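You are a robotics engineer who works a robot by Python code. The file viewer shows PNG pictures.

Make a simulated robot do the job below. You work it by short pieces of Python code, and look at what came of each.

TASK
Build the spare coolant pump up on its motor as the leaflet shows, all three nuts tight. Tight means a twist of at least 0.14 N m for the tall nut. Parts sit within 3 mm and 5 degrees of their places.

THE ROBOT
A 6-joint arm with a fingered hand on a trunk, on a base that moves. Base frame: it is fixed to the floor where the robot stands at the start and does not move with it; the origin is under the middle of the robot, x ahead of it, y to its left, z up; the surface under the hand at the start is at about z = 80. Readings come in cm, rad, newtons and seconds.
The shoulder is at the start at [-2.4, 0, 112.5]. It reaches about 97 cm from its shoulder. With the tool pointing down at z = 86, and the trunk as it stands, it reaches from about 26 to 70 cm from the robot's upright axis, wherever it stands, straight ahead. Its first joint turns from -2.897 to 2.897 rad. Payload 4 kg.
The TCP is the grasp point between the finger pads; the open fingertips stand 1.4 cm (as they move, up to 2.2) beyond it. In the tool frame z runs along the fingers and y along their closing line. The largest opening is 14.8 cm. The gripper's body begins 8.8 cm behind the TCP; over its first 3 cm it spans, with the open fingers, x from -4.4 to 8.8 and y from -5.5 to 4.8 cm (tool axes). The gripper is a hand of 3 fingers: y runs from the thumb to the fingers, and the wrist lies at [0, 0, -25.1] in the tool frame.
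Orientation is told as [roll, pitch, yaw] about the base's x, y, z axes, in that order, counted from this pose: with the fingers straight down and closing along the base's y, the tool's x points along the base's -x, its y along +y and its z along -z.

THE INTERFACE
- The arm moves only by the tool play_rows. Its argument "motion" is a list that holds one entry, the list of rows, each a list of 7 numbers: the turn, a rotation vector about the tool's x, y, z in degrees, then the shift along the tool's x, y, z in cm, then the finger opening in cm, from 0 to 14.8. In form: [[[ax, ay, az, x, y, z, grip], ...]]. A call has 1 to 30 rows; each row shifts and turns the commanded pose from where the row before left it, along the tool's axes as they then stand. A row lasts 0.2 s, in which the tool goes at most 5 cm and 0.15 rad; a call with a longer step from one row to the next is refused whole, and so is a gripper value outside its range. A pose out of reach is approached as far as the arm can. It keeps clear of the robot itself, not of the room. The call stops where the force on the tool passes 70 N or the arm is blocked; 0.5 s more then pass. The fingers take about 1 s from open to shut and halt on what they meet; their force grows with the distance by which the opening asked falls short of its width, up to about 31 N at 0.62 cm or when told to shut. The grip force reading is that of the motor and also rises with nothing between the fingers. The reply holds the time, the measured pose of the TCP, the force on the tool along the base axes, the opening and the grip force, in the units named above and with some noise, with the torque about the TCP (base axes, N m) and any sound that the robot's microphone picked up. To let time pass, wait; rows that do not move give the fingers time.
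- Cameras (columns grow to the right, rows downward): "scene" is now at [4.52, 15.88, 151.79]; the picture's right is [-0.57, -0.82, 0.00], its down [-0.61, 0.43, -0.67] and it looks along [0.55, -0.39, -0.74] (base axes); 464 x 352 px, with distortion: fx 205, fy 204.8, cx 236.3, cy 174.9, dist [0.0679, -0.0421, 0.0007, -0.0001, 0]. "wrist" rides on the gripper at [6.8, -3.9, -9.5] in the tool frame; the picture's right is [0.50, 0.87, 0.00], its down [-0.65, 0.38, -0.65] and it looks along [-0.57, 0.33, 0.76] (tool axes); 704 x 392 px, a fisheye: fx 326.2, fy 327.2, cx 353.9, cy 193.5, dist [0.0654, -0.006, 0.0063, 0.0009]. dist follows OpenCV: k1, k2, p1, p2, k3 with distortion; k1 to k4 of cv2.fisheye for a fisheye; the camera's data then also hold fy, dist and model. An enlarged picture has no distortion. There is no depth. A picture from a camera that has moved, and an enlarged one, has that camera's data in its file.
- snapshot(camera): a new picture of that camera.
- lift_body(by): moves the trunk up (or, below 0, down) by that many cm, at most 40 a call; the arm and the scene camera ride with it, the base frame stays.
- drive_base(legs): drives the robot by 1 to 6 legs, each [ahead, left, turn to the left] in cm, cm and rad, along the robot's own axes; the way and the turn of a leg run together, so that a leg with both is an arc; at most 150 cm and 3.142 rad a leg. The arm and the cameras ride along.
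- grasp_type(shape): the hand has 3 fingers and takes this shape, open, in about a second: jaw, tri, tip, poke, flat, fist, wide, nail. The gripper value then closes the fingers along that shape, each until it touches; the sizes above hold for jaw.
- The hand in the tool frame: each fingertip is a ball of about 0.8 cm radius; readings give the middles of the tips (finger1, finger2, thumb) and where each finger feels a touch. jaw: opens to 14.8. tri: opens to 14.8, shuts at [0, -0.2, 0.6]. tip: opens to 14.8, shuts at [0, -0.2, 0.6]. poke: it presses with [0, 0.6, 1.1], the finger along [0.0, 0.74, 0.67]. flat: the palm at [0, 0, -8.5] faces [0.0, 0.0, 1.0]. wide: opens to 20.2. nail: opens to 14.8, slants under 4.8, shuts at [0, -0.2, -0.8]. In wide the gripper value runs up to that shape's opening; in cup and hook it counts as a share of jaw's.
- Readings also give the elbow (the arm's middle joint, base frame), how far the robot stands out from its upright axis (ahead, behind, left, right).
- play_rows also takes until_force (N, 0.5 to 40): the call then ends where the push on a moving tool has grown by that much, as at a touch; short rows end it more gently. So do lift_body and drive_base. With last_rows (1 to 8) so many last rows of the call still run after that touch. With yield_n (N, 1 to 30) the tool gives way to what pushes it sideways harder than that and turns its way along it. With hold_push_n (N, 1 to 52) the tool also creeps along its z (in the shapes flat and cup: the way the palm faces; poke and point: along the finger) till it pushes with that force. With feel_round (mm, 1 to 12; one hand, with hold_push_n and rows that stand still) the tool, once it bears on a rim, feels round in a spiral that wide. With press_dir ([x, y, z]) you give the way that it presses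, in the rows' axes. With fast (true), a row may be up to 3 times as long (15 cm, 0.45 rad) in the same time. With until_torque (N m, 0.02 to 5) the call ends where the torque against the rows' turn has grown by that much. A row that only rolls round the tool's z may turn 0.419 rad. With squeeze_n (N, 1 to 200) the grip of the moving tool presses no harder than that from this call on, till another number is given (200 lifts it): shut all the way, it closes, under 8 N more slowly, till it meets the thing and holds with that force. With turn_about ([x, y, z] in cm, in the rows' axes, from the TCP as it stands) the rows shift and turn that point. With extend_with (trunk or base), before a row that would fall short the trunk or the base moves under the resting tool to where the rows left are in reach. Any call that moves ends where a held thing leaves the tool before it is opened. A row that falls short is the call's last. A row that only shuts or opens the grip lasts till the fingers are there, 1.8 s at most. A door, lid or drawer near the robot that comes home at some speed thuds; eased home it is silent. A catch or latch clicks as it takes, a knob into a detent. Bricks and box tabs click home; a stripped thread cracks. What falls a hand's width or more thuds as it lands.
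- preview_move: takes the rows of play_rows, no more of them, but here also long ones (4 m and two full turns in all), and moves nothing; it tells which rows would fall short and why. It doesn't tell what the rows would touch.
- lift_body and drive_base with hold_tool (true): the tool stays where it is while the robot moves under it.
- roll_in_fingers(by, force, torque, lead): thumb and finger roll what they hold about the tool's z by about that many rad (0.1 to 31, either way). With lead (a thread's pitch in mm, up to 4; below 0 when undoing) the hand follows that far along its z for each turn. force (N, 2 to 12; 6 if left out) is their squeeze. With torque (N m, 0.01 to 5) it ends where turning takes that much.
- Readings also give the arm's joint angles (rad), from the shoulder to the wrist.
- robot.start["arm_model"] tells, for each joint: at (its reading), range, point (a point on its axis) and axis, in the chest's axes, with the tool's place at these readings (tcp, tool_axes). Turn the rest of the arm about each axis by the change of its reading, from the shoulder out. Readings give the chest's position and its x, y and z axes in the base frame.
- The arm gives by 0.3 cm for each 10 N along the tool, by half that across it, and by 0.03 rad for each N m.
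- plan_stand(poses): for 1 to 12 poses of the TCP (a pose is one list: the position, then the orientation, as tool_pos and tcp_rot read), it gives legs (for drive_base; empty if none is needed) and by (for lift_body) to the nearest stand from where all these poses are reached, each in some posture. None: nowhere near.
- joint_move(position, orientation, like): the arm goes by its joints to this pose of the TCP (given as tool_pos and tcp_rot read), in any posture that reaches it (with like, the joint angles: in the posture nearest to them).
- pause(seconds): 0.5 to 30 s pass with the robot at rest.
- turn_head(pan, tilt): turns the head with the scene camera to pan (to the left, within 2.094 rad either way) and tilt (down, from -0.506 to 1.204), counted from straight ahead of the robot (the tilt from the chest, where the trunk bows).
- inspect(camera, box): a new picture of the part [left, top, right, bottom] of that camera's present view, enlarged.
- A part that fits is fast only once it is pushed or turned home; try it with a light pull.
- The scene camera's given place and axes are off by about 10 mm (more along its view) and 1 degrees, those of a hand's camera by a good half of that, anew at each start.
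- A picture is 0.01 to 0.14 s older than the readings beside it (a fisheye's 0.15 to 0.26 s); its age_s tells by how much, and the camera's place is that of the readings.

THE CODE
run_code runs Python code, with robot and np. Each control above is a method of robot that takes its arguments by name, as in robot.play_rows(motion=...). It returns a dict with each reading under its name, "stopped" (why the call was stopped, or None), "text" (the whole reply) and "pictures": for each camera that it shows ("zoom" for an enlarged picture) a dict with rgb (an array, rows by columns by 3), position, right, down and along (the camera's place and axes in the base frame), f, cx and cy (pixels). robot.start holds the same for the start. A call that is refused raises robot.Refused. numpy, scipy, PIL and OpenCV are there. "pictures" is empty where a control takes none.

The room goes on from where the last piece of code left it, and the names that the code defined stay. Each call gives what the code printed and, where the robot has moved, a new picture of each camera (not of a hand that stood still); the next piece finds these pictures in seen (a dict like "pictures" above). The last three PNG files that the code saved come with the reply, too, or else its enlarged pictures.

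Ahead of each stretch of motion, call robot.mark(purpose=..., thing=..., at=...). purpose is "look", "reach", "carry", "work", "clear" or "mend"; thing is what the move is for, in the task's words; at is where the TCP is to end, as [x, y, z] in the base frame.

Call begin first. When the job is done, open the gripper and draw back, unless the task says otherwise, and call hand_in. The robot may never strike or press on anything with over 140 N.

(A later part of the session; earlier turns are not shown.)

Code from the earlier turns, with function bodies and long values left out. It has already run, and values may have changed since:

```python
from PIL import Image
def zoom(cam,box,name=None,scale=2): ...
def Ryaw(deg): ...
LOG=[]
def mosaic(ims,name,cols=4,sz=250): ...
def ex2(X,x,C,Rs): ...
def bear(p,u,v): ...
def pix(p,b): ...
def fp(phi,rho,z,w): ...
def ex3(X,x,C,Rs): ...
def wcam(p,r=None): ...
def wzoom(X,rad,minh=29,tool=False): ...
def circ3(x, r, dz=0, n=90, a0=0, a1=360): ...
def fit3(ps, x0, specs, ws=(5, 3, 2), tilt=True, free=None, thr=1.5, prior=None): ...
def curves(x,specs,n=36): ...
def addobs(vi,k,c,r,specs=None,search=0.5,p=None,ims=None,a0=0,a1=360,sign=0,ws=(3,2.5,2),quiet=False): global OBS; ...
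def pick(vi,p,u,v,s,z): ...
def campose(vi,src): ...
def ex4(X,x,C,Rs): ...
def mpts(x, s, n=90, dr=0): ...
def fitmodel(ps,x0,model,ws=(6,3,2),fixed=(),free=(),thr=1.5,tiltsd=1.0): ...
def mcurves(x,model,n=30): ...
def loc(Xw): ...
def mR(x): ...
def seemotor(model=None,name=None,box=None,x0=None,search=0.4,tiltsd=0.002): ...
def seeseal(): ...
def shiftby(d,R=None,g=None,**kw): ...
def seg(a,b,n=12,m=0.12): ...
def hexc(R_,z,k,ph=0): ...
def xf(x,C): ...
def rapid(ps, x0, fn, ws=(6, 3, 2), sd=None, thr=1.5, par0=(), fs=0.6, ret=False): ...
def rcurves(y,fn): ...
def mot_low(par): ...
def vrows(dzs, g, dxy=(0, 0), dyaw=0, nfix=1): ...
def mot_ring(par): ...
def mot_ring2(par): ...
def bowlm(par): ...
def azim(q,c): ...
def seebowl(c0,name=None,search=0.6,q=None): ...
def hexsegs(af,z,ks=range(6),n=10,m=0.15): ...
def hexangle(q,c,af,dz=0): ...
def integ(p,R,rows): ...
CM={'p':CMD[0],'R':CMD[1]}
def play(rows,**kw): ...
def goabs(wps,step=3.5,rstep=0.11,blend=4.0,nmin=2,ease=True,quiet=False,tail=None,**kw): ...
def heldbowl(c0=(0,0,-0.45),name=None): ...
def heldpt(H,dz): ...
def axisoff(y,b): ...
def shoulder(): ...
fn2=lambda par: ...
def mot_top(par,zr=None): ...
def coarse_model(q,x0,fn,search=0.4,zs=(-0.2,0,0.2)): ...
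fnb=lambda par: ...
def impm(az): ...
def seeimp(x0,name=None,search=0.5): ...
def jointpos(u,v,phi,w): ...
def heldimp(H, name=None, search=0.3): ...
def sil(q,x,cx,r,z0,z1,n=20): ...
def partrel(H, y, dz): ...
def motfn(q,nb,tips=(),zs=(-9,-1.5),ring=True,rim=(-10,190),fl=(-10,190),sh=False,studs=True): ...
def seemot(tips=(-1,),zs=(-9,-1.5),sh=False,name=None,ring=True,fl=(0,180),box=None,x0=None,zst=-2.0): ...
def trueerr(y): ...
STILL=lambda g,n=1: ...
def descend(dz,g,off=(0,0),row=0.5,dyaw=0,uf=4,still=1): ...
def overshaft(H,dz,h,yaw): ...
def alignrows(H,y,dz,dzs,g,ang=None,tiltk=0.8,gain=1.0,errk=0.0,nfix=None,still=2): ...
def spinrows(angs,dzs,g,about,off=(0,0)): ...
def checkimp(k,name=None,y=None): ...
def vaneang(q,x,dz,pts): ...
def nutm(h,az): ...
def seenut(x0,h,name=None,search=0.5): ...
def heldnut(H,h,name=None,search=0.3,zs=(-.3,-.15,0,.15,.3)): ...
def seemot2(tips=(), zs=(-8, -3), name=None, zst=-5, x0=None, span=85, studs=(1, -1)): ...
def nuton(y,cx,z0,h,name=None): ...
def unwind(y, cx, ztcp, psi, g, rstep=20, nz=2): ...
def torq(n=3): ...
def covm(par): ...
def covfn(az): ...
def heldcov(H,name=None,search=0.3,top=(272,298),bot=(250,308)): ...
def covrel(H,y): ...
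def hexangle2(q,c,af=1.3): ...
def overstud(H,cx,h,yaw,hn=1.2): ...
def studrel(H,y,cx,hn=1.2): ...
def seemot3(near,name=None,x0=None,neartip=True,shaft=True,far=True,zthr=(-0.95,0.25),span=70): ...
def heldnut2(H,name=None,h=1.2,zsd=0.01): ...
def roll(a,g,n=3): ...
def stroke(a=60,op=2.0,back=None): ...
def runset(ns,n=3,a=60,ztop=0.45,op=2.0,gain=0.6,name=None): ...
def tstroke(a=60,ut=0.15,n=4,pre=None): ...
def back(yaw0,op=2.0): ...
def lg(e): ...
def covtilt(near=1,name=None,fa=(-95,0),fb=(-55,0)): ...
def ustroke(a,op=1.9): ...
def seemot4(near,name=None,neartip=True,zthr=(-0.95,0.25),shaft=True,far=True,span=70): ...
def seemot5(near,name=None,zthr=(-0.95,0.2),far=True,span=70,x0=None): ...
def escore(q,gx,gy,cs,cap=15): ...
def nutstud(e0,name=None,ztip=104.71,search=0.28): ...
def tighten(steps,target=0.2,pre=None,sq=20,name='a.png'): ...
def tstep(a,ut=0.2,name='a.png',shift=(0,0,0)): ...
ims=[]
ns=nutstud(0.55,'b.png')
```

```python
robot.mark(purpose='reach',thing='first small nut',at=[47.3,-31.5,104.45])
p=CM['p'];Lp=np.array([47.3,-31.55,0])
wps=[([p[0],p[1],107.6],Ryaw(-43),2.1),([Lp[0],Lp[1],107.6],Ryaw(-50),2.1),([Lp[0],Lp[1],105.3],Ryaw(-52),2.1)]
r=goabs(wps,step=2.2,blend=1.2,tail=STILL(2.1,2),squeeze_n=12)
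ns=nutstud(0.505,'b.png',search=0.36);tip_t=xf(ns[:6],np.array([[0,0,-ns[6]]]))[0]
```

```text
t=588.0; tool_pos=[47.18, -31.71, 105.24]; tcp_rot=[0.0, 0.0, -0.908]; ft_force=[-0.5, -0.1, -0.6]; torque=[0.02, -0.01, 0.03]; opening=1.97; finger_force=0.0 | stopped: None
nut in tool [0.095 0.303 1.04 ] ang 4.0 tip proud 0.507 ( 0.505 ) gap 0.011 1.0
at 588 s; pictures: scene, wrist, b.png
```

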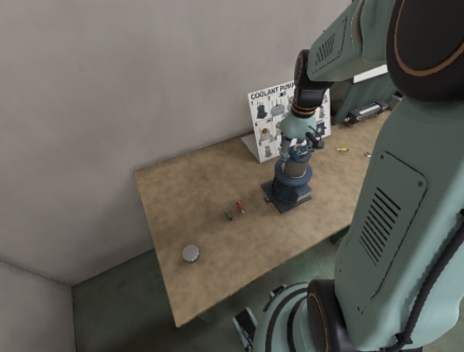

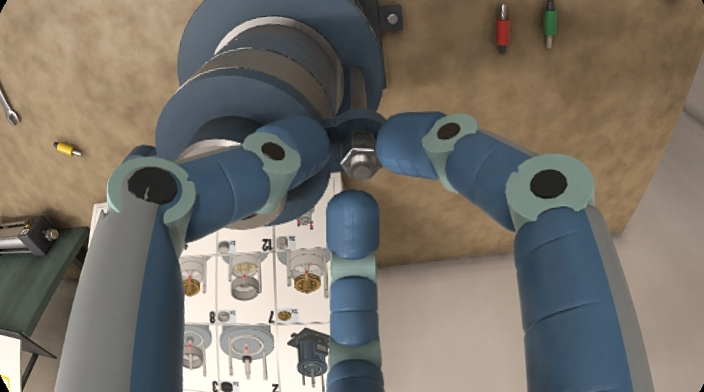

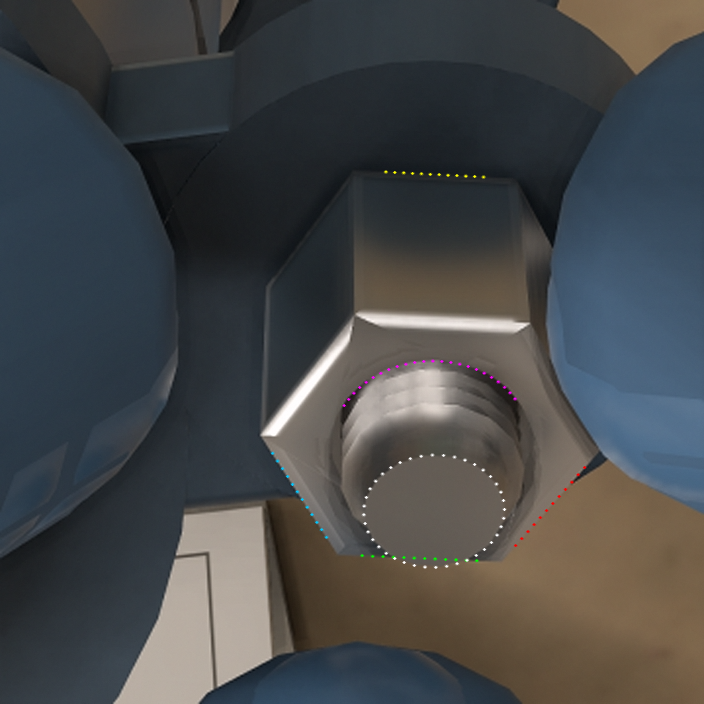

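```python
robot.mark(purpose='work',thing='first small nut',at=[47.3,-31.5,104.5])
r=play([[0,0,0,0.035,0.11,0.2,2.1],[0,0,0,0.025,0.08,0.3,2.0],[0,0,0,0,0,0.22,1.9]]+STILL(1.9,2),until_force=4);lg(LOG[-1])
ns=nutstud(0.505,'b.png')
```

```text
589.2 5 {'until_force': 4} yaw -52.0 z 104.65 F [0.0, -0.6, -0.4] T [0.02, -0.03, -0.01] op 1.92 0.1 
    az [ 27. 148. -90.] r [1.87 1.73 1.79] z [0.58 0.55 0.61] touch None []
nut in tool [-0.011  0.069  0.405] ang 4.0 tip proud 0.505 ( 0.505 ) gap 0.013 1.0
at 589 s; pictures: scene, wrist, b.png
```

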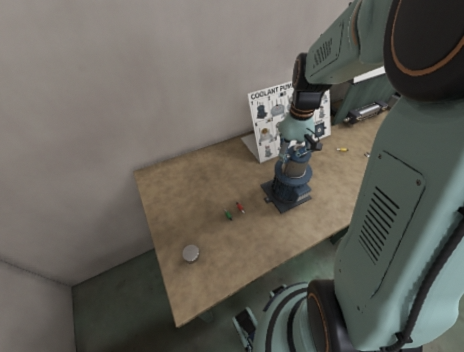

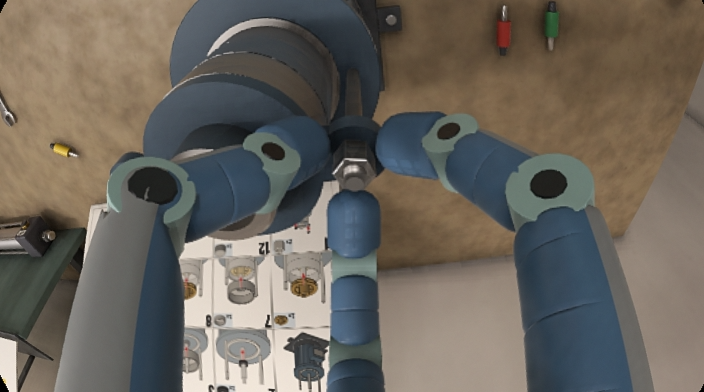

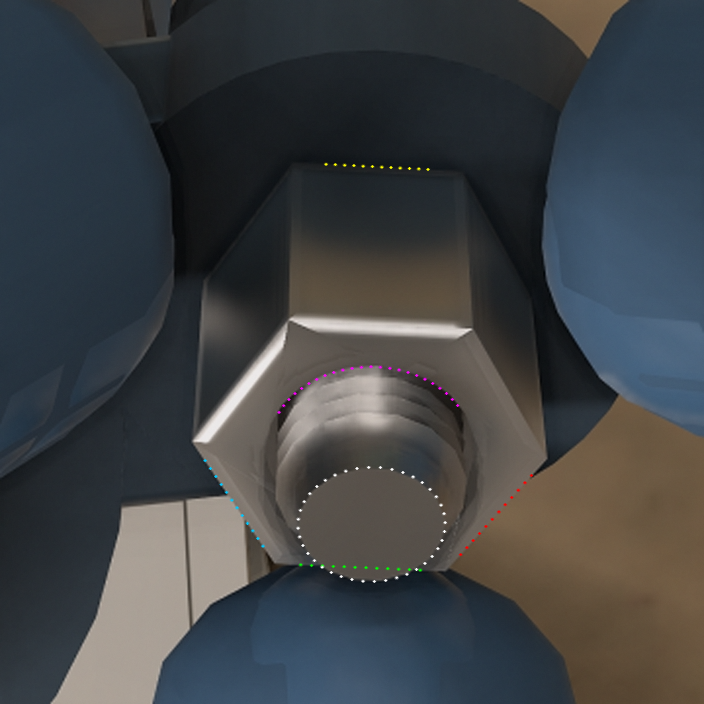

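```python
r=play([[0,0,0,0,0.02,0.06,1.9],[0,0,0,0,0,0,0]]+roll(52,0,7)+STILL(0,2),squeeze_n=13,until_torque=0.17);lg(LOG[-1]);print(r['stopped'])
if not r['stopped']:
    r=play(back(-46,1.85)+STILL(1.85,1));lg(LOG[-1])
    ns=nutstud(0.518,'b.png')
```

```text
591.7 11 {'squeeze_n': 13, 'until_torque': 0.17} yaw -104.1 z 104.65 F [0.0, -2.3, 0.4] T [-0.02, 0.0, 0.07] op 0.87 12.6 
    az [ 28. 143. -89.] r [1.09 1.27 1.18] z [0.5  0.46 0.52] touch [[0.53, 0.33, 0.55], [-0.65, 0.4, 0.5], [0.04, -0.71, 0.54]] []
None
593.6 5 {} yaw -45.7 z 104.74 F [-0.6, 0.5, 0.8] T [-0.02, 0.01, 0.03] op 1.79 0.0 
    az [ 31. 148. -93.] r [1.71 1.71 1.63] z [0.62 0.66 0.69] touch None []
nut in tool [-0.095 -0.119  0.409] ang -13.6 tip proud 0.517 ( 0.514 ) gap 0.001 1.0
at 594 s; pictures: scene, wrist, b.png
```

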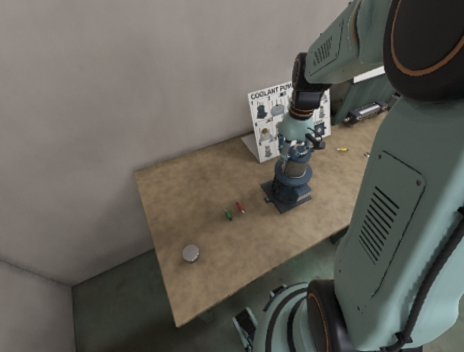

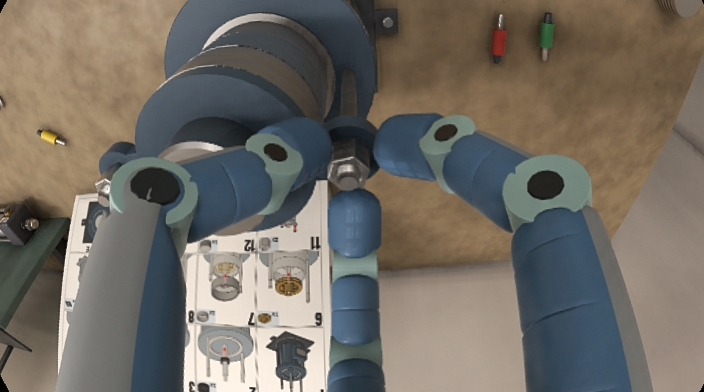

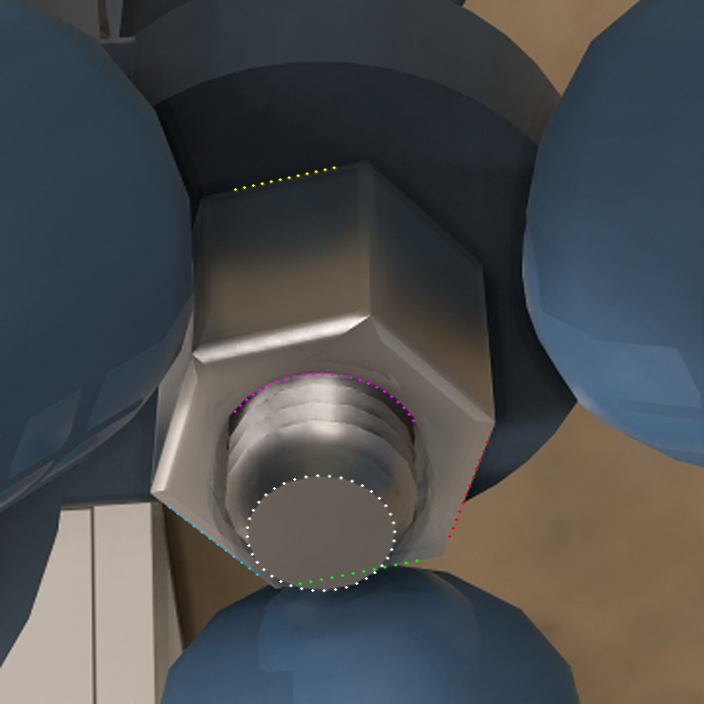

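```python
r=play([[0,0,0,-0.04,-0.05,0.08,1.85],[0,0,0,0,0,0,0]]+roll(24,0,4)+STILL(0,2),squeeze_n=15,until_torque=0.19);lg(LOG[-1]);print(r['stopped'])
for a in (12,11,11):
    ft=np.array(r['fingertips']);az=np.degrees(np.arctan2(ft[:,1],ft[:,0]))-[30,150,-90]
    if r['stopped'] or r['torque'][2]>=0.2 or np.abs(az).max()>18: break
    r=play(roll(a,0,3)+STILL(0,2),until_torque=0.12);lg(LOG[-1]);print(r['stopped'])
r=play([[0,0,-3,0,0,0,0],[0,0,0,0,0,0,1.9]]+STILL(1.9,1));lg(LOG[-1])
ns=nutstud(0.535,'b.png')
```

```text
595.8 8 {'squeeze_n': 15, 'until_torque': 0.19} yaw -70.0 z 104.54 F [-1.3, 3.1, 0.0] T [-0.04, -0.06, 0.05] op 0.74 15.4 
    az [  7. 137. -92.] r [0.8  1.   1.06] z [0.31 0.6  0.54] touch [[0.45, 0.32, 0.55], [-0.65, 0.43, 0.94], [-0.11, -0.8, 0.48]] []
None
597.2 3 {} yaw -67.3 z 104.55 F [-0.4, 1.6, -1.2] T [0.02, 0.03, -0.02] op 1.9 0.1 
    az [ 26. 146. -91.] r [1.57 1.59 1.65] z [0.51 0.47 0.59] touch None []
nut in tool [-0.177  0.019  0.356] ang 29.3 tip proud 0.455 ( 0.455 ) gap 0.063 1.0
at 597 s; pictures: scene, wrist, b.png
```

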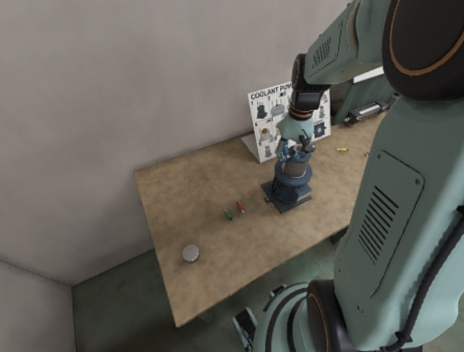

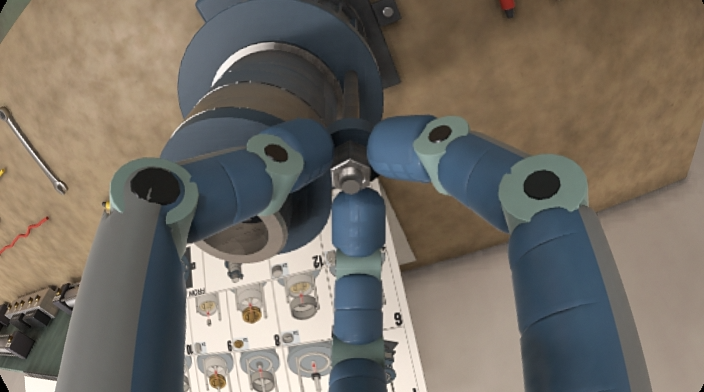

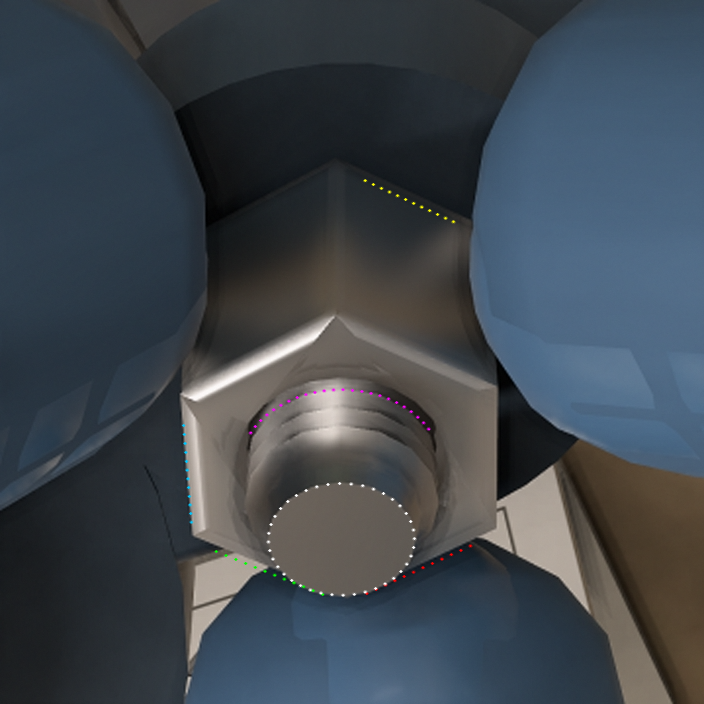

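```python
a=-44-np.degrees(np.arctan2(-CM['R'][1,0],-CM['R'][0,0]))
r=play([[0,0,0,-0.11,0.01,0.0,2.1]]+roll(-a,1.75,2)+[[0,0,0,0,0,0.05,1.75]]+STILL(1.75,2));lg(LOG[-1])
ns=nutstud(0.52,'b.png');print(CM['p'])
```

```text
598.5 6 {} yaw -43.9 z 104.5 F [-0.2, -0.5, 1.9] T [-0.03, 0.0, -0.01] op 1.7 0.0 
    az [ 27. 149. -91.] r [1.74 1.71 1.65] z [0.59 0.55 0.59] touch [None, None, [-0.17, -1.85, 1.51]] []
nut in tool [ 0.025 -0.054  0.243] ang -7.7 tip proud 0.515 ( 0.516 ) gap 0.003 1.0
[ 47.473 -31.534 104.39 ]
at 599 s; pictures: scene, wrist, b.png
```

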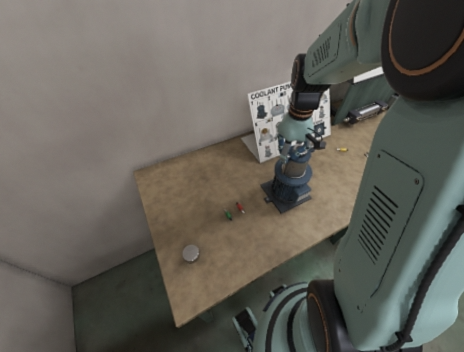

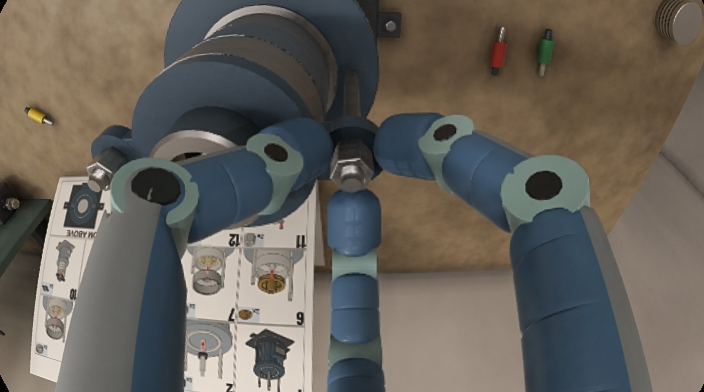

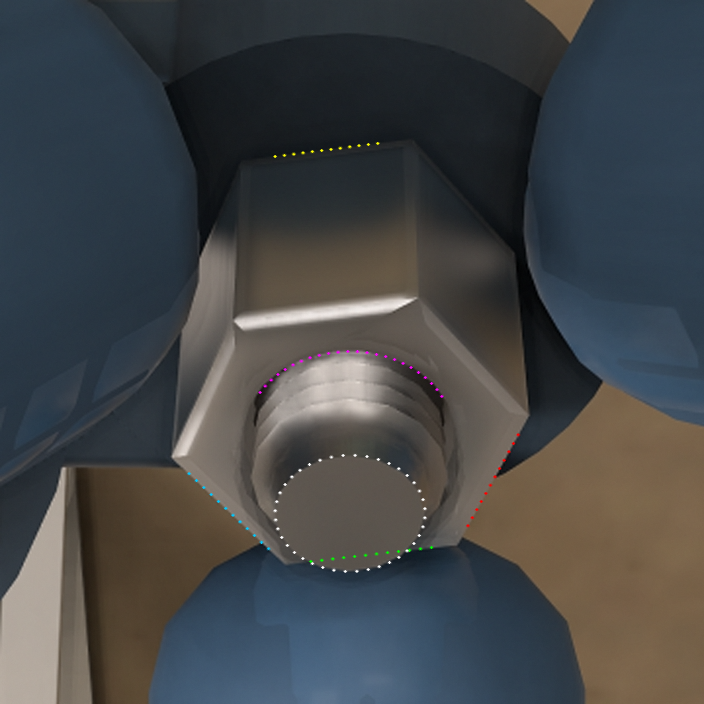

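```python
def ok(r,lim=16):
    ft=np.array(r['fingertips']);az=np.degrees(np.arctan2(ft[:,1],ft[:,0]))-[30,150,-90];return np.abs(az).max()<lim and ft[:,2].min()>0.33
r=play([[0,0,0,0,0,0,0]]+STILL(0,1)+roll(12,0,3)+STILL(0,2),squeeze_n=15,until_torque=0.2);lg(LOG[-1]);print(r['stopped'])
for a in (12,12,12,12):
    if r['stopped'] or r['torque'][2]>=0.2 or not ok(r): break
    r=play(roll(a,0,3)+STILL(0,2),until_torque=0.12);lg(LOG[-1]);print(r['stopped'])
r=play([[0,0,-3,0,0,0,0],[0,0,0,0,0,0,1.9]]+STILL(1.9,1));lg(LOG[-1])
ns=nutstud(0.53,'b.png')
```

```text
602.7 7 {'squeeze_n': 15, 'until_torque': 0.2} yaw -56.0 z 104.5 F [0.3, -0.7, 0.3] T [0.05, -0.06, 0.05] op 0.38 15.1 
    az [ 22. 151. -91.] r [0.95 1.01 0.82] z [0.5  0.49 0.57] touch [[0.48, 0.51, 1.1], [-0.65, 0.32, 0.74], [0.01, -0.59, 0.61]] []
None
604.0 5 {'until_torque': 0.12} yaw -67.8 z 104.49 F [-1.0, -1.3, 0.0] T [0.03, -0.04, 0.1] op 0.37 15.4 
    az [ 23. 152. -91.] r [0.8  0.85 0.82] z [0.51 0.51 0.57] touch [[0.48, 0.35, 1.02], [-0.67, 0.25, 0.79], [-0.02, -0.66, 0.57]] []
None
605.1 5 {'until_torque': 0.12} yaw -80.0 z 104.46 F [-0.5, -1.0, 0.5] T [0.02, -0.03, 0.09] op 0.34 14.9 
    az [ 23. 150. -91.] r [0.8  0.86 0.91] z [0.51 0.45 0.56] touch [[0.68, 0.47, 1.04], [-0.7, 0.19, 0.87], [-0.03, -0.73, 0.65]] []
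None
606.3 5 {'until_torque': 0.12} yaw -92.0 z 104.5 F [-1.0, -0.7, 0.7] T [0.04, -0.07, 0.09] op 0.31 14.9 
    az [ 12. 179. -91.] r [0.93 1.   0.91] z [0.47 0.39 0.56] touch [[0.65, 0.32, 1.12], [-0.69, 0.07, 1.14], [-0.02, -0.72, 0.61]] []
None
607.7 3 {} yaw -89.1 z 104.5 F [-1.6, -0.1, -0.1] T [-0.01, 0.02, 0.0] op 1.89 0.0 
    az [ 27. 154. -90.] r [1.73 1.79 1.72] z [0.65 0.6  0.61] touch None []
nut in tool [-0.016 -0.028  0.34 ] ang -12.6 tip proud 0.529 ( 0.526 ) gap -0.011 0.99
at 608 s; pictures: scene, wrist, b.png
```

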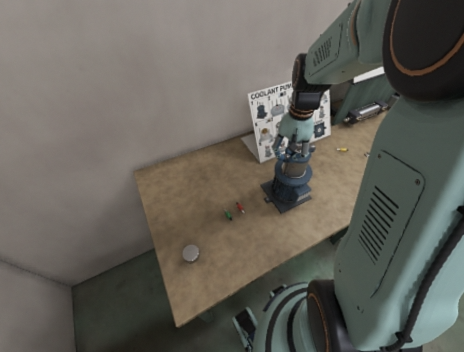

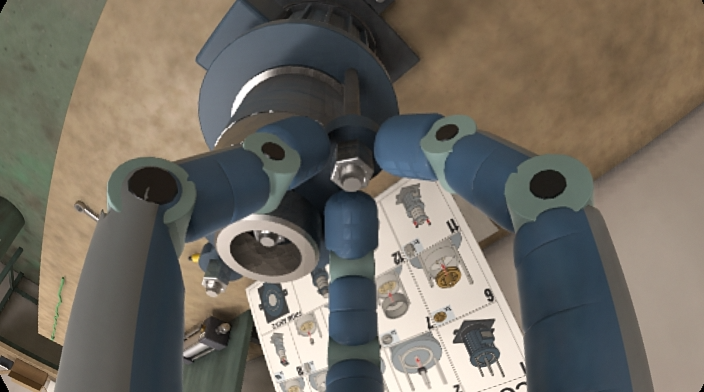

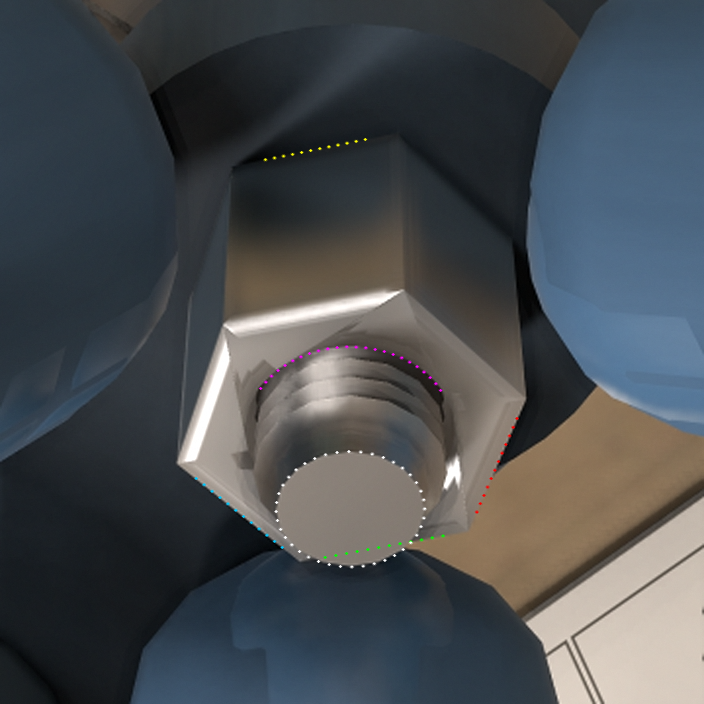

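```python
r=play(roll(-13,1.9,1)+STILL(1.9,1)+[[0,0,0,0,0,0,0]]+STILL(0,1)+roll(16,0,3)+STILL(0,2),squeeze_n=15);lg(LOG[-1]);print(r['stopped'])
for a in (10,9):
    if r['stopped'] or r['torque'][2]>=0.2 or not ok(r,20): break
    r=play(roll(a,0,3)+STILL(0,2),until_torque=0.12);lg(LOG[-1]);print(r['stopped'])
r=play([[0,0,-7,0,0,0,0],[0,0,0,0,0,0,0],[0,0,0,0,0,0,1.9]]+STILL(1.9,1));lg(LOG[-1])
ns=nutstud(0.535,'b.png')
```

```text
610.8 9 {'squeeze_n': 15} yaw -91.9 z 104.31 F [-0.1, -0.4, 1.9] T [0.0, -0.06, 0.05] op 0.62 15.1 
    az [ 20. 139. -93.] r [0.95 0.83 0.86] z [0.56 0.41 0.53] touch [[0.67, 0.44, 0.94], [-0.61, 0.2, 0.99], [0.09, -0.74, 0.53]] []
None
612.0 5 {'until_torque': 0.12} yaw -101.9 z 104.33 F [-0.6, -0.8, 0.6] T [-0.02, -0.07, 0.09] op 0.6 14.7 
    az [ 11. 139. -93.] r [0.97 0.83 0.86] z [0.58 0.41 0.53] touch [[0.75, 0.39, 1.04], [-0.5, 0.31, 1.11], [0.03, -0.64, 0.46]] []
None
613.3 5 {'until_torque': 0.12} yaw -111.0 z 104.45 F [-2.8, -1.7, 0.0] T [-0.08, -0.03, 0.06] op 0.6 15.3 
    az [ 12. 122. -88.] r [0.97 0.92 0.72] z [0.55 0.42 0.48] touch [[0.86, 0.21, 0.73], [-0.54, 0.3, 1.02], [0.08, -0.68, 0.42]] []
None
614.8 4 {} yaw -104.0 z 104.51 F [0.8, 0.4, -0.2] T [-0.03, -0.01, -0.05] op 1.85 0.0 
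    az [ 31. 145. -89.] r [1.65 1.64 1.7 ] z [0.62 0.46 0.64] touch [None, [-1.37, 0.6, 1.49], None] []
nut in tool [ 0.02  -0.014  0.227] ang -16.1 tip proud 0.534 ( 0.531 ) gap -0.016 1.0
at 615 s; pictures: scene, wrist, b.png
```

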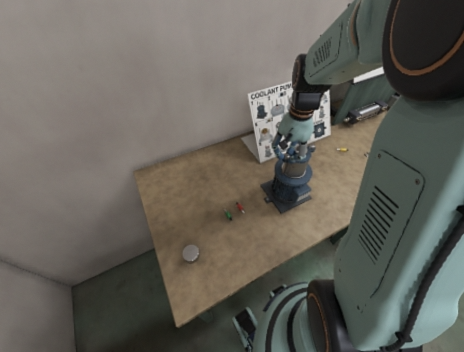

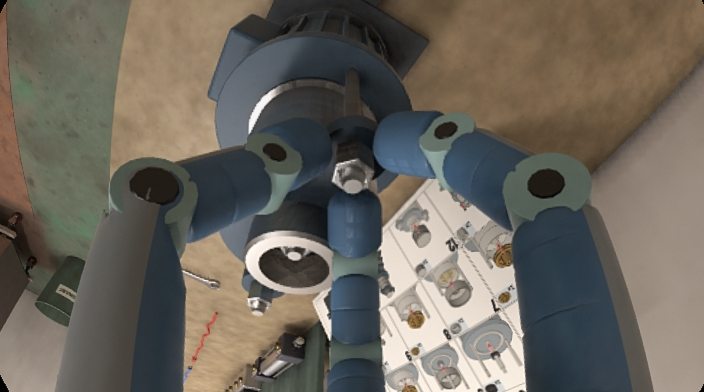

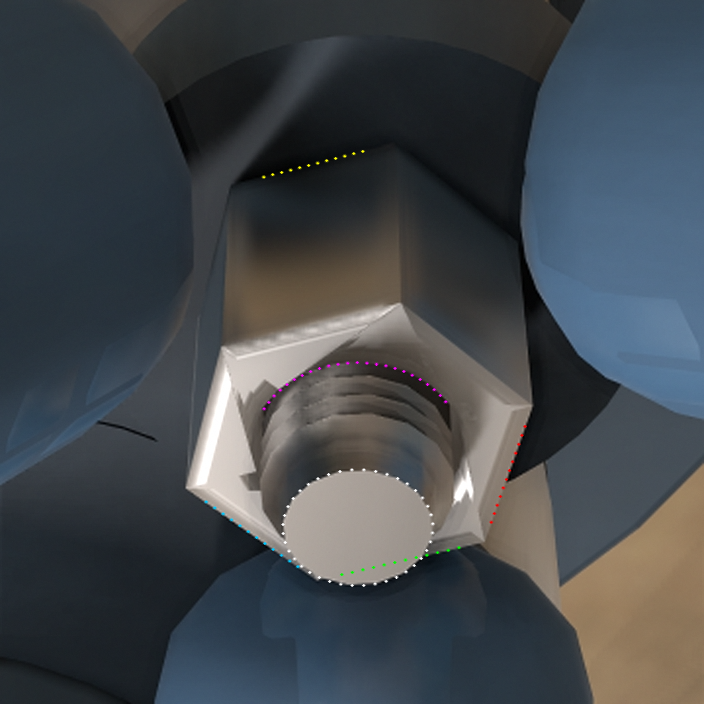

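```python
r=play([[0,0,0,0,0,-0.16,1.9]]+roll(-22,1.9,1)+STILL(1.9,2));lg(LOG[-1])
ns=nutstud(0.535,'b.png')
r=play([[0,0,0,0,0,0,0]]+STILL(0,1),squeeze_n=6);lg(LOG[-1])
r=play(STILL(0,3),squeeze_n=12);lg(LOG[-1])
```

```text
618.0 4 {} yaw -82.0 z 104.72 F [0.5, 0.3, -0.5] T [-0.01, -0.02, 0.0] op 1.92 0.1 
    az [ 31. 151. -89.] r [1.65 1.76 1.7 ] z [0.62 0.54 0.64] touch None []
nut in tool [0.028 0.009 0.411] ang 5.8 tip proud 0.527 ( 0.527 ) gap -0.009 1.0
619.2 2 {'squeeze_n': 6} yaw -82.1 z 104.68 F [-1.1, 0.2, -0.2] T [0.05, -0.01, -0.01] op 0.79 4.2 
    az [ 34. 153. -86.] r [1.25 1.2  1.19] z [0.61 0.59 0.55] touch [[0.63, 0.4, 0.59], [-0.52, 0.45, 0.59], [-0.14, -0.65, 0.58]] []
619.9 3 {'squeeze_n': 12} yaw -82.1 z 104.67 F [-1.5, 1.4, -0.2] T [0.03, 0.04, -0.03] op 0.78 8.1 
    az [ 29. 153. -86.] r [1.29 1.13 1.19] z [0.64 0.54 0.55] touch [[0.64, 0.33, 0.63], [-0.5, 0.21, 0.53], [-0.09, -0.66, 0.61]] []
at 620 s; pictures: scene, wrist, b.png
```

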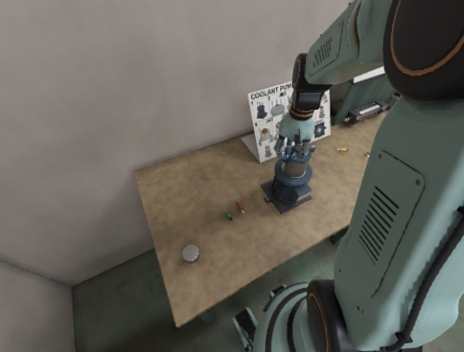

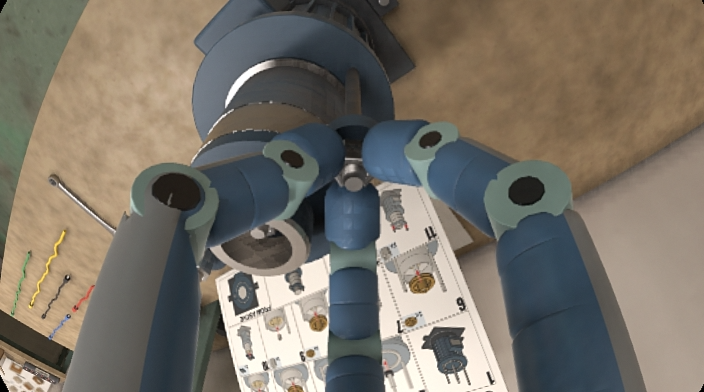

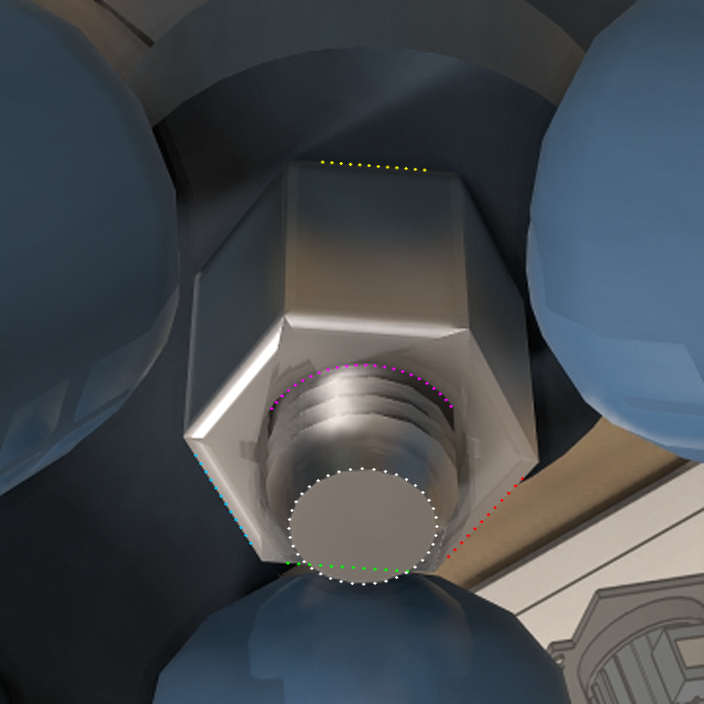

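```python
r=play(STILL(0,4),squeeze_n=18);lg(LOG[-1])
ft=np.array(r['fingertips'])
if r['finger_force']<16 and np.hypot(ft[:,0],ft[:,1]).mean()>1.08: r=play(STILL(0,4));lg(LOG[-1])
```

```text
620.8 4 {'squeeze_n': 18} yaw -82.1 z 104.68 F [-0.9, 0.8, 0.2] T [0.0, 0.02, -0.04] op 0.82 12.7 
    az [ 29. 153. -89.] r [1.2  1.13 1.15] z [0.62 0.54 0.56] touch [[0.6, 0.31, 0.76], [-0.49, 0.28, 0.46], [-0.07, -0.59, 0.55]] []
621.7 4 {} yaw -82.1 z 104.68 F [-0.9, 1.4, -0.2] T [0.01, 0.0, -0.02] op 0.82 12.2 
    az [ 29. 153. -92.] r [1.2  1.13 1.22] z [0.62 0.54 0.69] touch [[0.58, 0.38, 0.6], [-0.56, 0.31, 0.55], [-0.04, -0.57, 0.58]] []
at 622 s; pictures: scene, wrist
```

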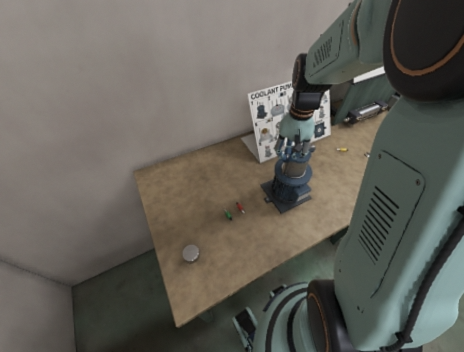

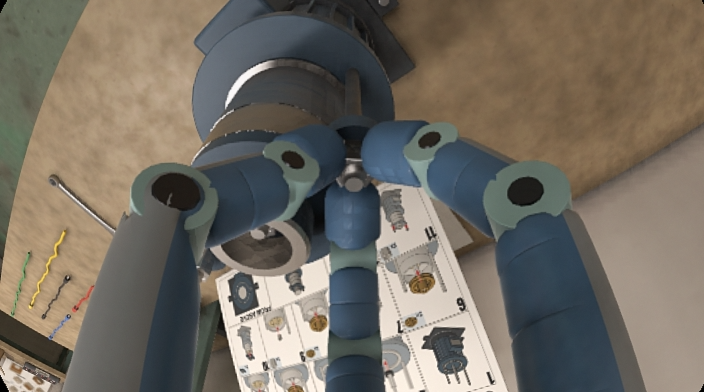

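```python
r=play(roll(14,0,3)+STILL(0,1),until_torque=0.22);lg(LOG[-1]);print(r['stopped'])
if not r['stopped'] and ok(r,14) and r['torque'][2]<0.21:
    r=play(roll(10,0,2)+STILL(0,1),until_torque=0.14);lg(LOG[-1]);print(r['stopped'])
r=play([[0,0,-3,0,0,0,0],[0,0,0,0,0,0,1.9]]+STILL(1.9,1));lg(LOG[-1])
ns=nutstud(0.535,'b.png')
```

```text
623.2 4 {'until_torque': 0.22} yaw -95.8 z 104.54 F [-1.1, 0.9, 0.1] T [0.01, 0.07, 0.07] op 0.77 18.0 
    az [ 23. 142. -90.] r [1.24 0.99 1.15] z [0.54 0.54 0.67] touch [[0.6, 0.22, 0.57], [-0.38, 0.29, 0.53], [0.08, -0.72, 0.65]] []
None
624.1 3 {'until_torque': 0.14} yaw -106.0 z 104.55 F [-1.9, -1.8, 0.1] T [-0.02, 0.04, 0.14] op 0.73 17.8 
    az [ 11. 140. -90.] r [1.26 1.05 1.15] z [0.64 0.55 0.67] touch [[0.74, 0.28, 0.64], [-0.55, 0.4, 0.51], [0.14, -0.75, 0.59]] []
None
625.8 3 {} yaw -102.7 z 104.72 F [0.6, 1.4, -0.1] T [0.0, -0.01, 0.02] op 1.98 0.1 
    az [ 25. 148. -89.] r [1.7  1.73 1.78] z [0.6  0.62 0.62] touch None []
nut in tool [ 0.004 -0.019  0.477] ang -14.6 tip proud 0.532 ( 0.527 ) gap -0.014 0.99
at 626 s; pictures: scene, wrist, b.png
```

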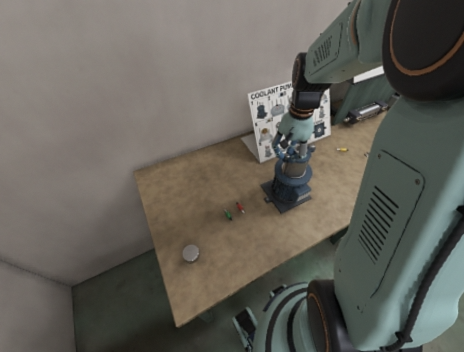

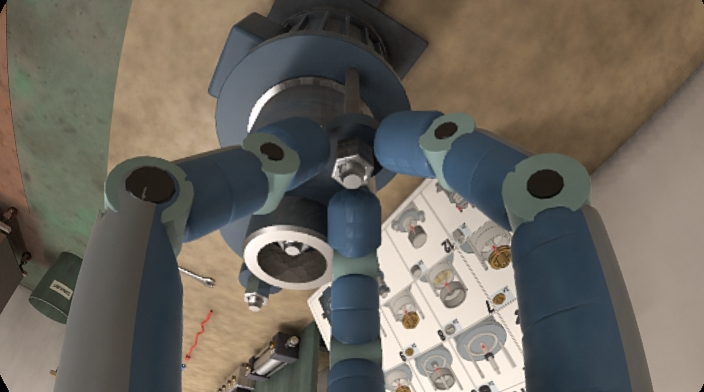

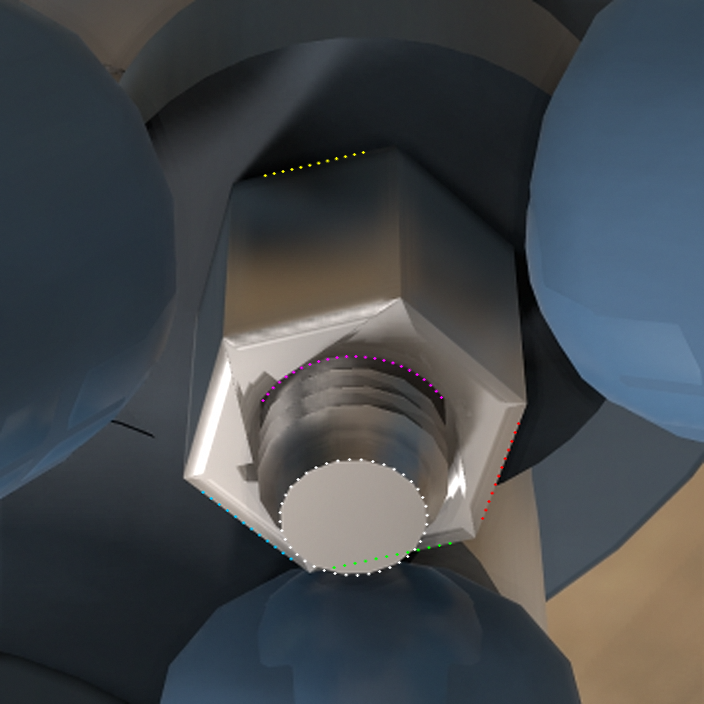

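```python
a=-46-np.degrees(np.arctan2(-CM['R'][1,0],-CM['R'][0,0]))
r=play(roll(-a,1.9,3)+[[0,0,-4,0,0,0.04,1.55],[0,0,-3.5,0,0,0.03,1.55],[0,0,-3,0,0,0,1.55],[0,0,-3,0,0,0,1.55]]+STILL(1.55,2),until_force=3);lg(LOG[-1]);print(r['stopped'],[l for l in r['text'].split('\n') if 'mean' in l])
ns=nutstud(0.53,'b.png')
zoom('scene',[280,138,316,174],'c.png',1.5)
```

```text
627.9 9 {'until_force': 3} yaw -32.5 z 104.63 F [0.3, -0.6, -0.2] T [-0.05, -0.02, 0.03] op 1.72 0.2 
    az [ 29. 152. -89.] r [1.62 1.69 1.53] z [0.58 0.59 0.62] touch None []
None ['mean force: [0.0, 0.32, -0.35]']
nut in tool [0.016 0.091 0.401] ang -4.2 tip proud 0.528 ( 0.53 ) gap -0.01 1.0
at 628 s; pictures: scene, wrist, b.png, c.png
```

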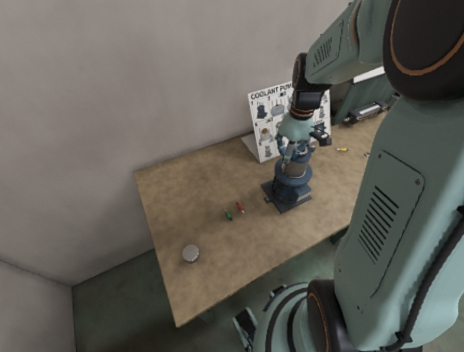

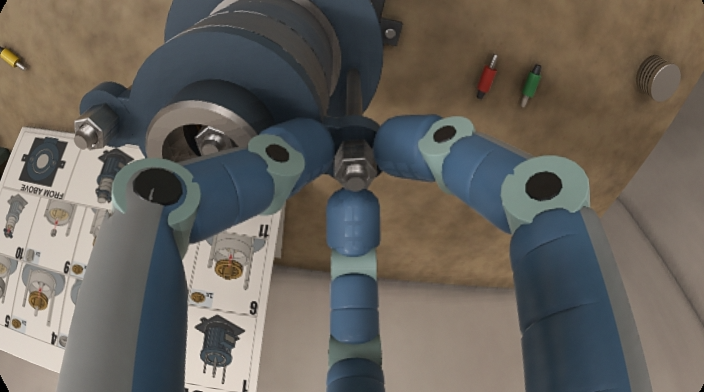

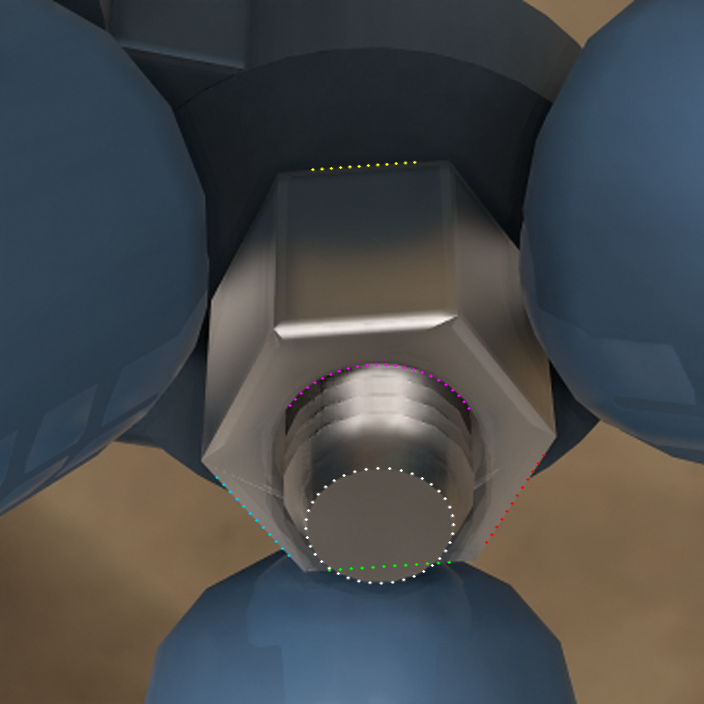

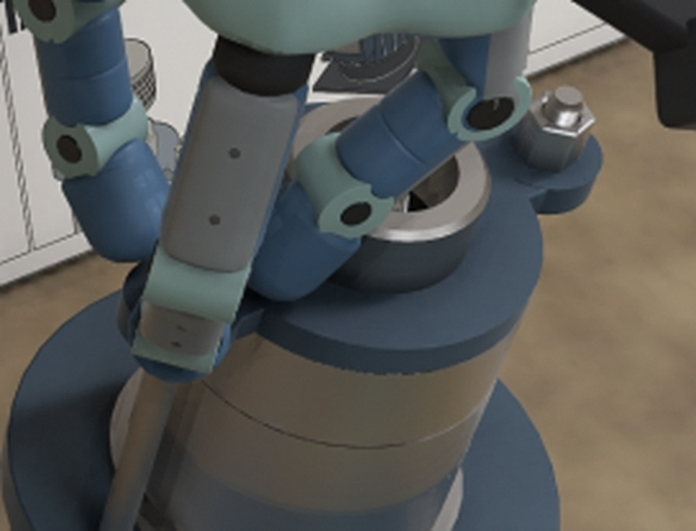

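```python
r=play([[0,0,0,0.04,0.05,0.03,1.55],[0,0,0,0,0,0,0]],squeeze_n=6);lg(LOG[-1])
r=play(STILL(0,6),squeeze_n=20);lg(LOG[-1])
for a in (12,9,9,8,8):
    if r['stopped'] or r['torque'][2]>=0.2 or not ok(r,17): break
    r=play(roll(a,0,2)+STILL(0,1),until_torque=max(0.1,0.25-r['torque'][2]));lg(LOG[-1]);print(r['stopped'])
r=play([[0,0,-4,0,0,0,0],[0,0,0,0,0,0,1.9]]+STILL(1.9,1));lg(LOG[-1])
ns=nutstud(0.538,'b.png')
```

```text
628.9 2 {'squeeze_n': 6} yaw -32.5 z 104.58 F [0.1, -0.2, 0.2] T [0.01, 0.01, 0.0] op 0.94 4.3 
    az [ 28. 152. -90.] r [1.28 1.13 1.23] z [0.61 0.54 0.66] touch [[0.55, 0.27, 0.6], [-0.51, 0.35, 0.57], [-0.01, -0.7, 0.55]] []
630.2 6 {'squeeze_n': 20} yaw -32.5 z 104.53 F [-0.3, -0.1, -0.4] T [0.01, 0.0, 0.03] op 1.03 14.1 
    az [ 30. 149. -90.] r [1.16 1.15 1.19] z [0.47 0.44 0.54] touch [[0.57, 0.38, 0.51], [-0.58, 0.29, 0.47], [0.07, -0.66, 0.48]] []
631.3 3 {'until_torque': 0.22} yaw -44.3 z 104.53 F [0.3, 0.4, -0.8] T [0.0, 0.05, 0.06] op 1.03 20.1 
    az [ 20. 137. -90.] r [1.26 1.06 1.19] z [0.46 0.51 0.54] touch [[0.62, 0.31, 0.49], [-0.47, 0.39, 0.5], [0.16, -0.67, 0.51]] []
None
632.1 3 {'until_torque': 0.19} yaw -53.3 z 104.54 F [1.0, -3.4, 0.0] T [-0.03, 0.01, 0.15] op 1.03 20.5 
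    az [ 20. 137. -90.] r [1.26 1.06 1.19] z [0.46 0.51 0.54] touch [[0.64, 0.26, 0.56], [-0.45, 0.44, 0.5], [0.22, -0.72, 0.49]] []
None
633.1 3 {'until_torque': 0.1} yaw -62.5 z 104.55 F [-1.0, -2.3, -0.1] T [-0.02, 0.02, 0.19] op 1.02 20.5 
    az [ 19. 142. -90.] r [1.14 1.1  1.19] z [0.48 0.51 0.54] touch [[0.77, 0.31, 0.49], [-0.47, 0.36, 0.5], [0.11, -0.7, 0.47]] []
None
634.2 3 {'until_torque': 0.1} yaw -70.1 z 104.55 F [-2.1, -1.8, -0.3] T [0.01, 0.06, 0.23] op 1.02 20.3 
    az [ 26. 145. -90.] r [1.21 1.03 1.19] z [0.55 0.56 0.54] touch [[0.61, 0.4, 0.5], [-0.61, 0.37, 0.54], [0.04, -0.65, 0.54]] []
None
635.7 3 {} yaw -66.4 z 104.62 F [0.1, -0.1, -0.2] T [0.0, 0.01, 0.01] op 1.87 0.0 
    az [ 26. 147. -90.] r [1.67 1.45 1.56] z [0.57 0.52 0.49] touch None []
nut in tool [ 0.109 -0.181  0.302] ang -14.9 tip proud 0.549 ( 0.55 ) gap -0.031 1.0
at 636 s; pictures: scene, wrist, b.png
```

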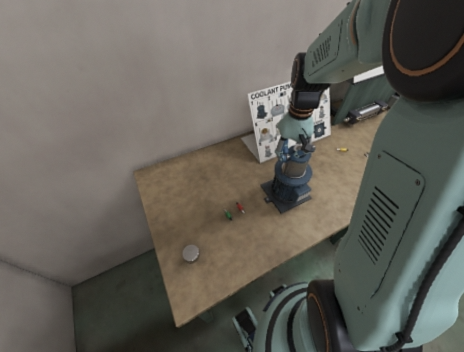

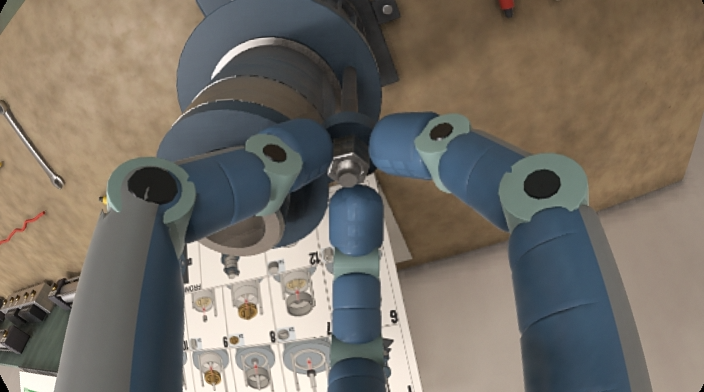

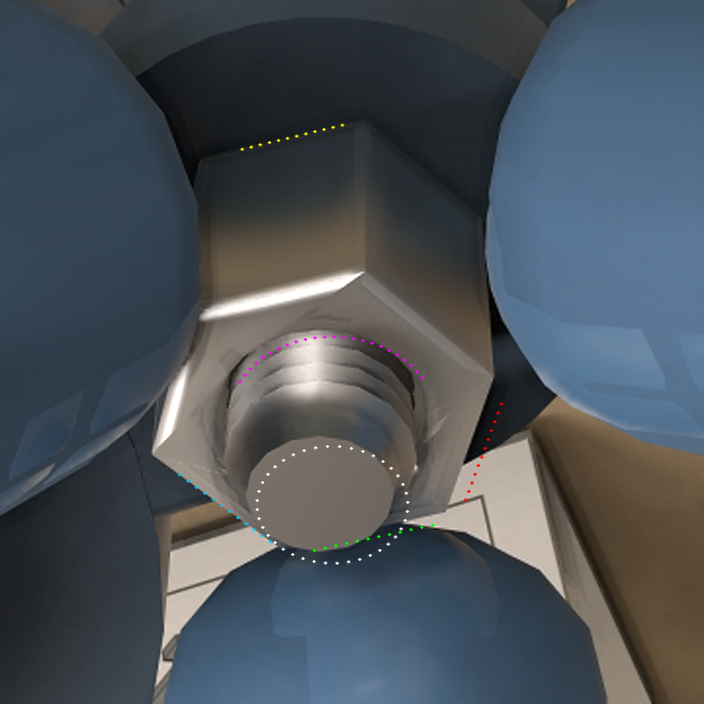

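```python
robot.mark(purpose='reach',thing='second small nut',at=[44.8,-41.2,104.5])
p=CM['p'];Rp=np.array([44.77,-41.17,0])
wps=[([p[0],p[1],107.6],Ryaw(-62),2.1),([Rp[0],Rp[1],107.6],Ryaw(-33),2.1),([Rp[0],Rp[1],105.3],Ryaw(-28),2.1)]
r=goabs(wps,step=2.2,blend=1.2,tail=STILL(2.1,2))
ns=nutstud(0.54,'b.png',search=0.36)
```

```text
t=638.1; tool_pos=[44.73, -41.01, 105.54]; tcp_rot=[-0.001, 0.002, -0.494]; ft_force=[-0.4, 0.1, 0.0]; torque=[0.0, 0.03, -0.01]; opening=1.9; finger_force=0.1 | stopped: None
nut in tool [-0.059  0.054  1.374] ang 1.1 tip proud 0.542 ( 0.54 ) gap -0.024 0.99
at 638 s; pictures: scene, wrist, b.png
```

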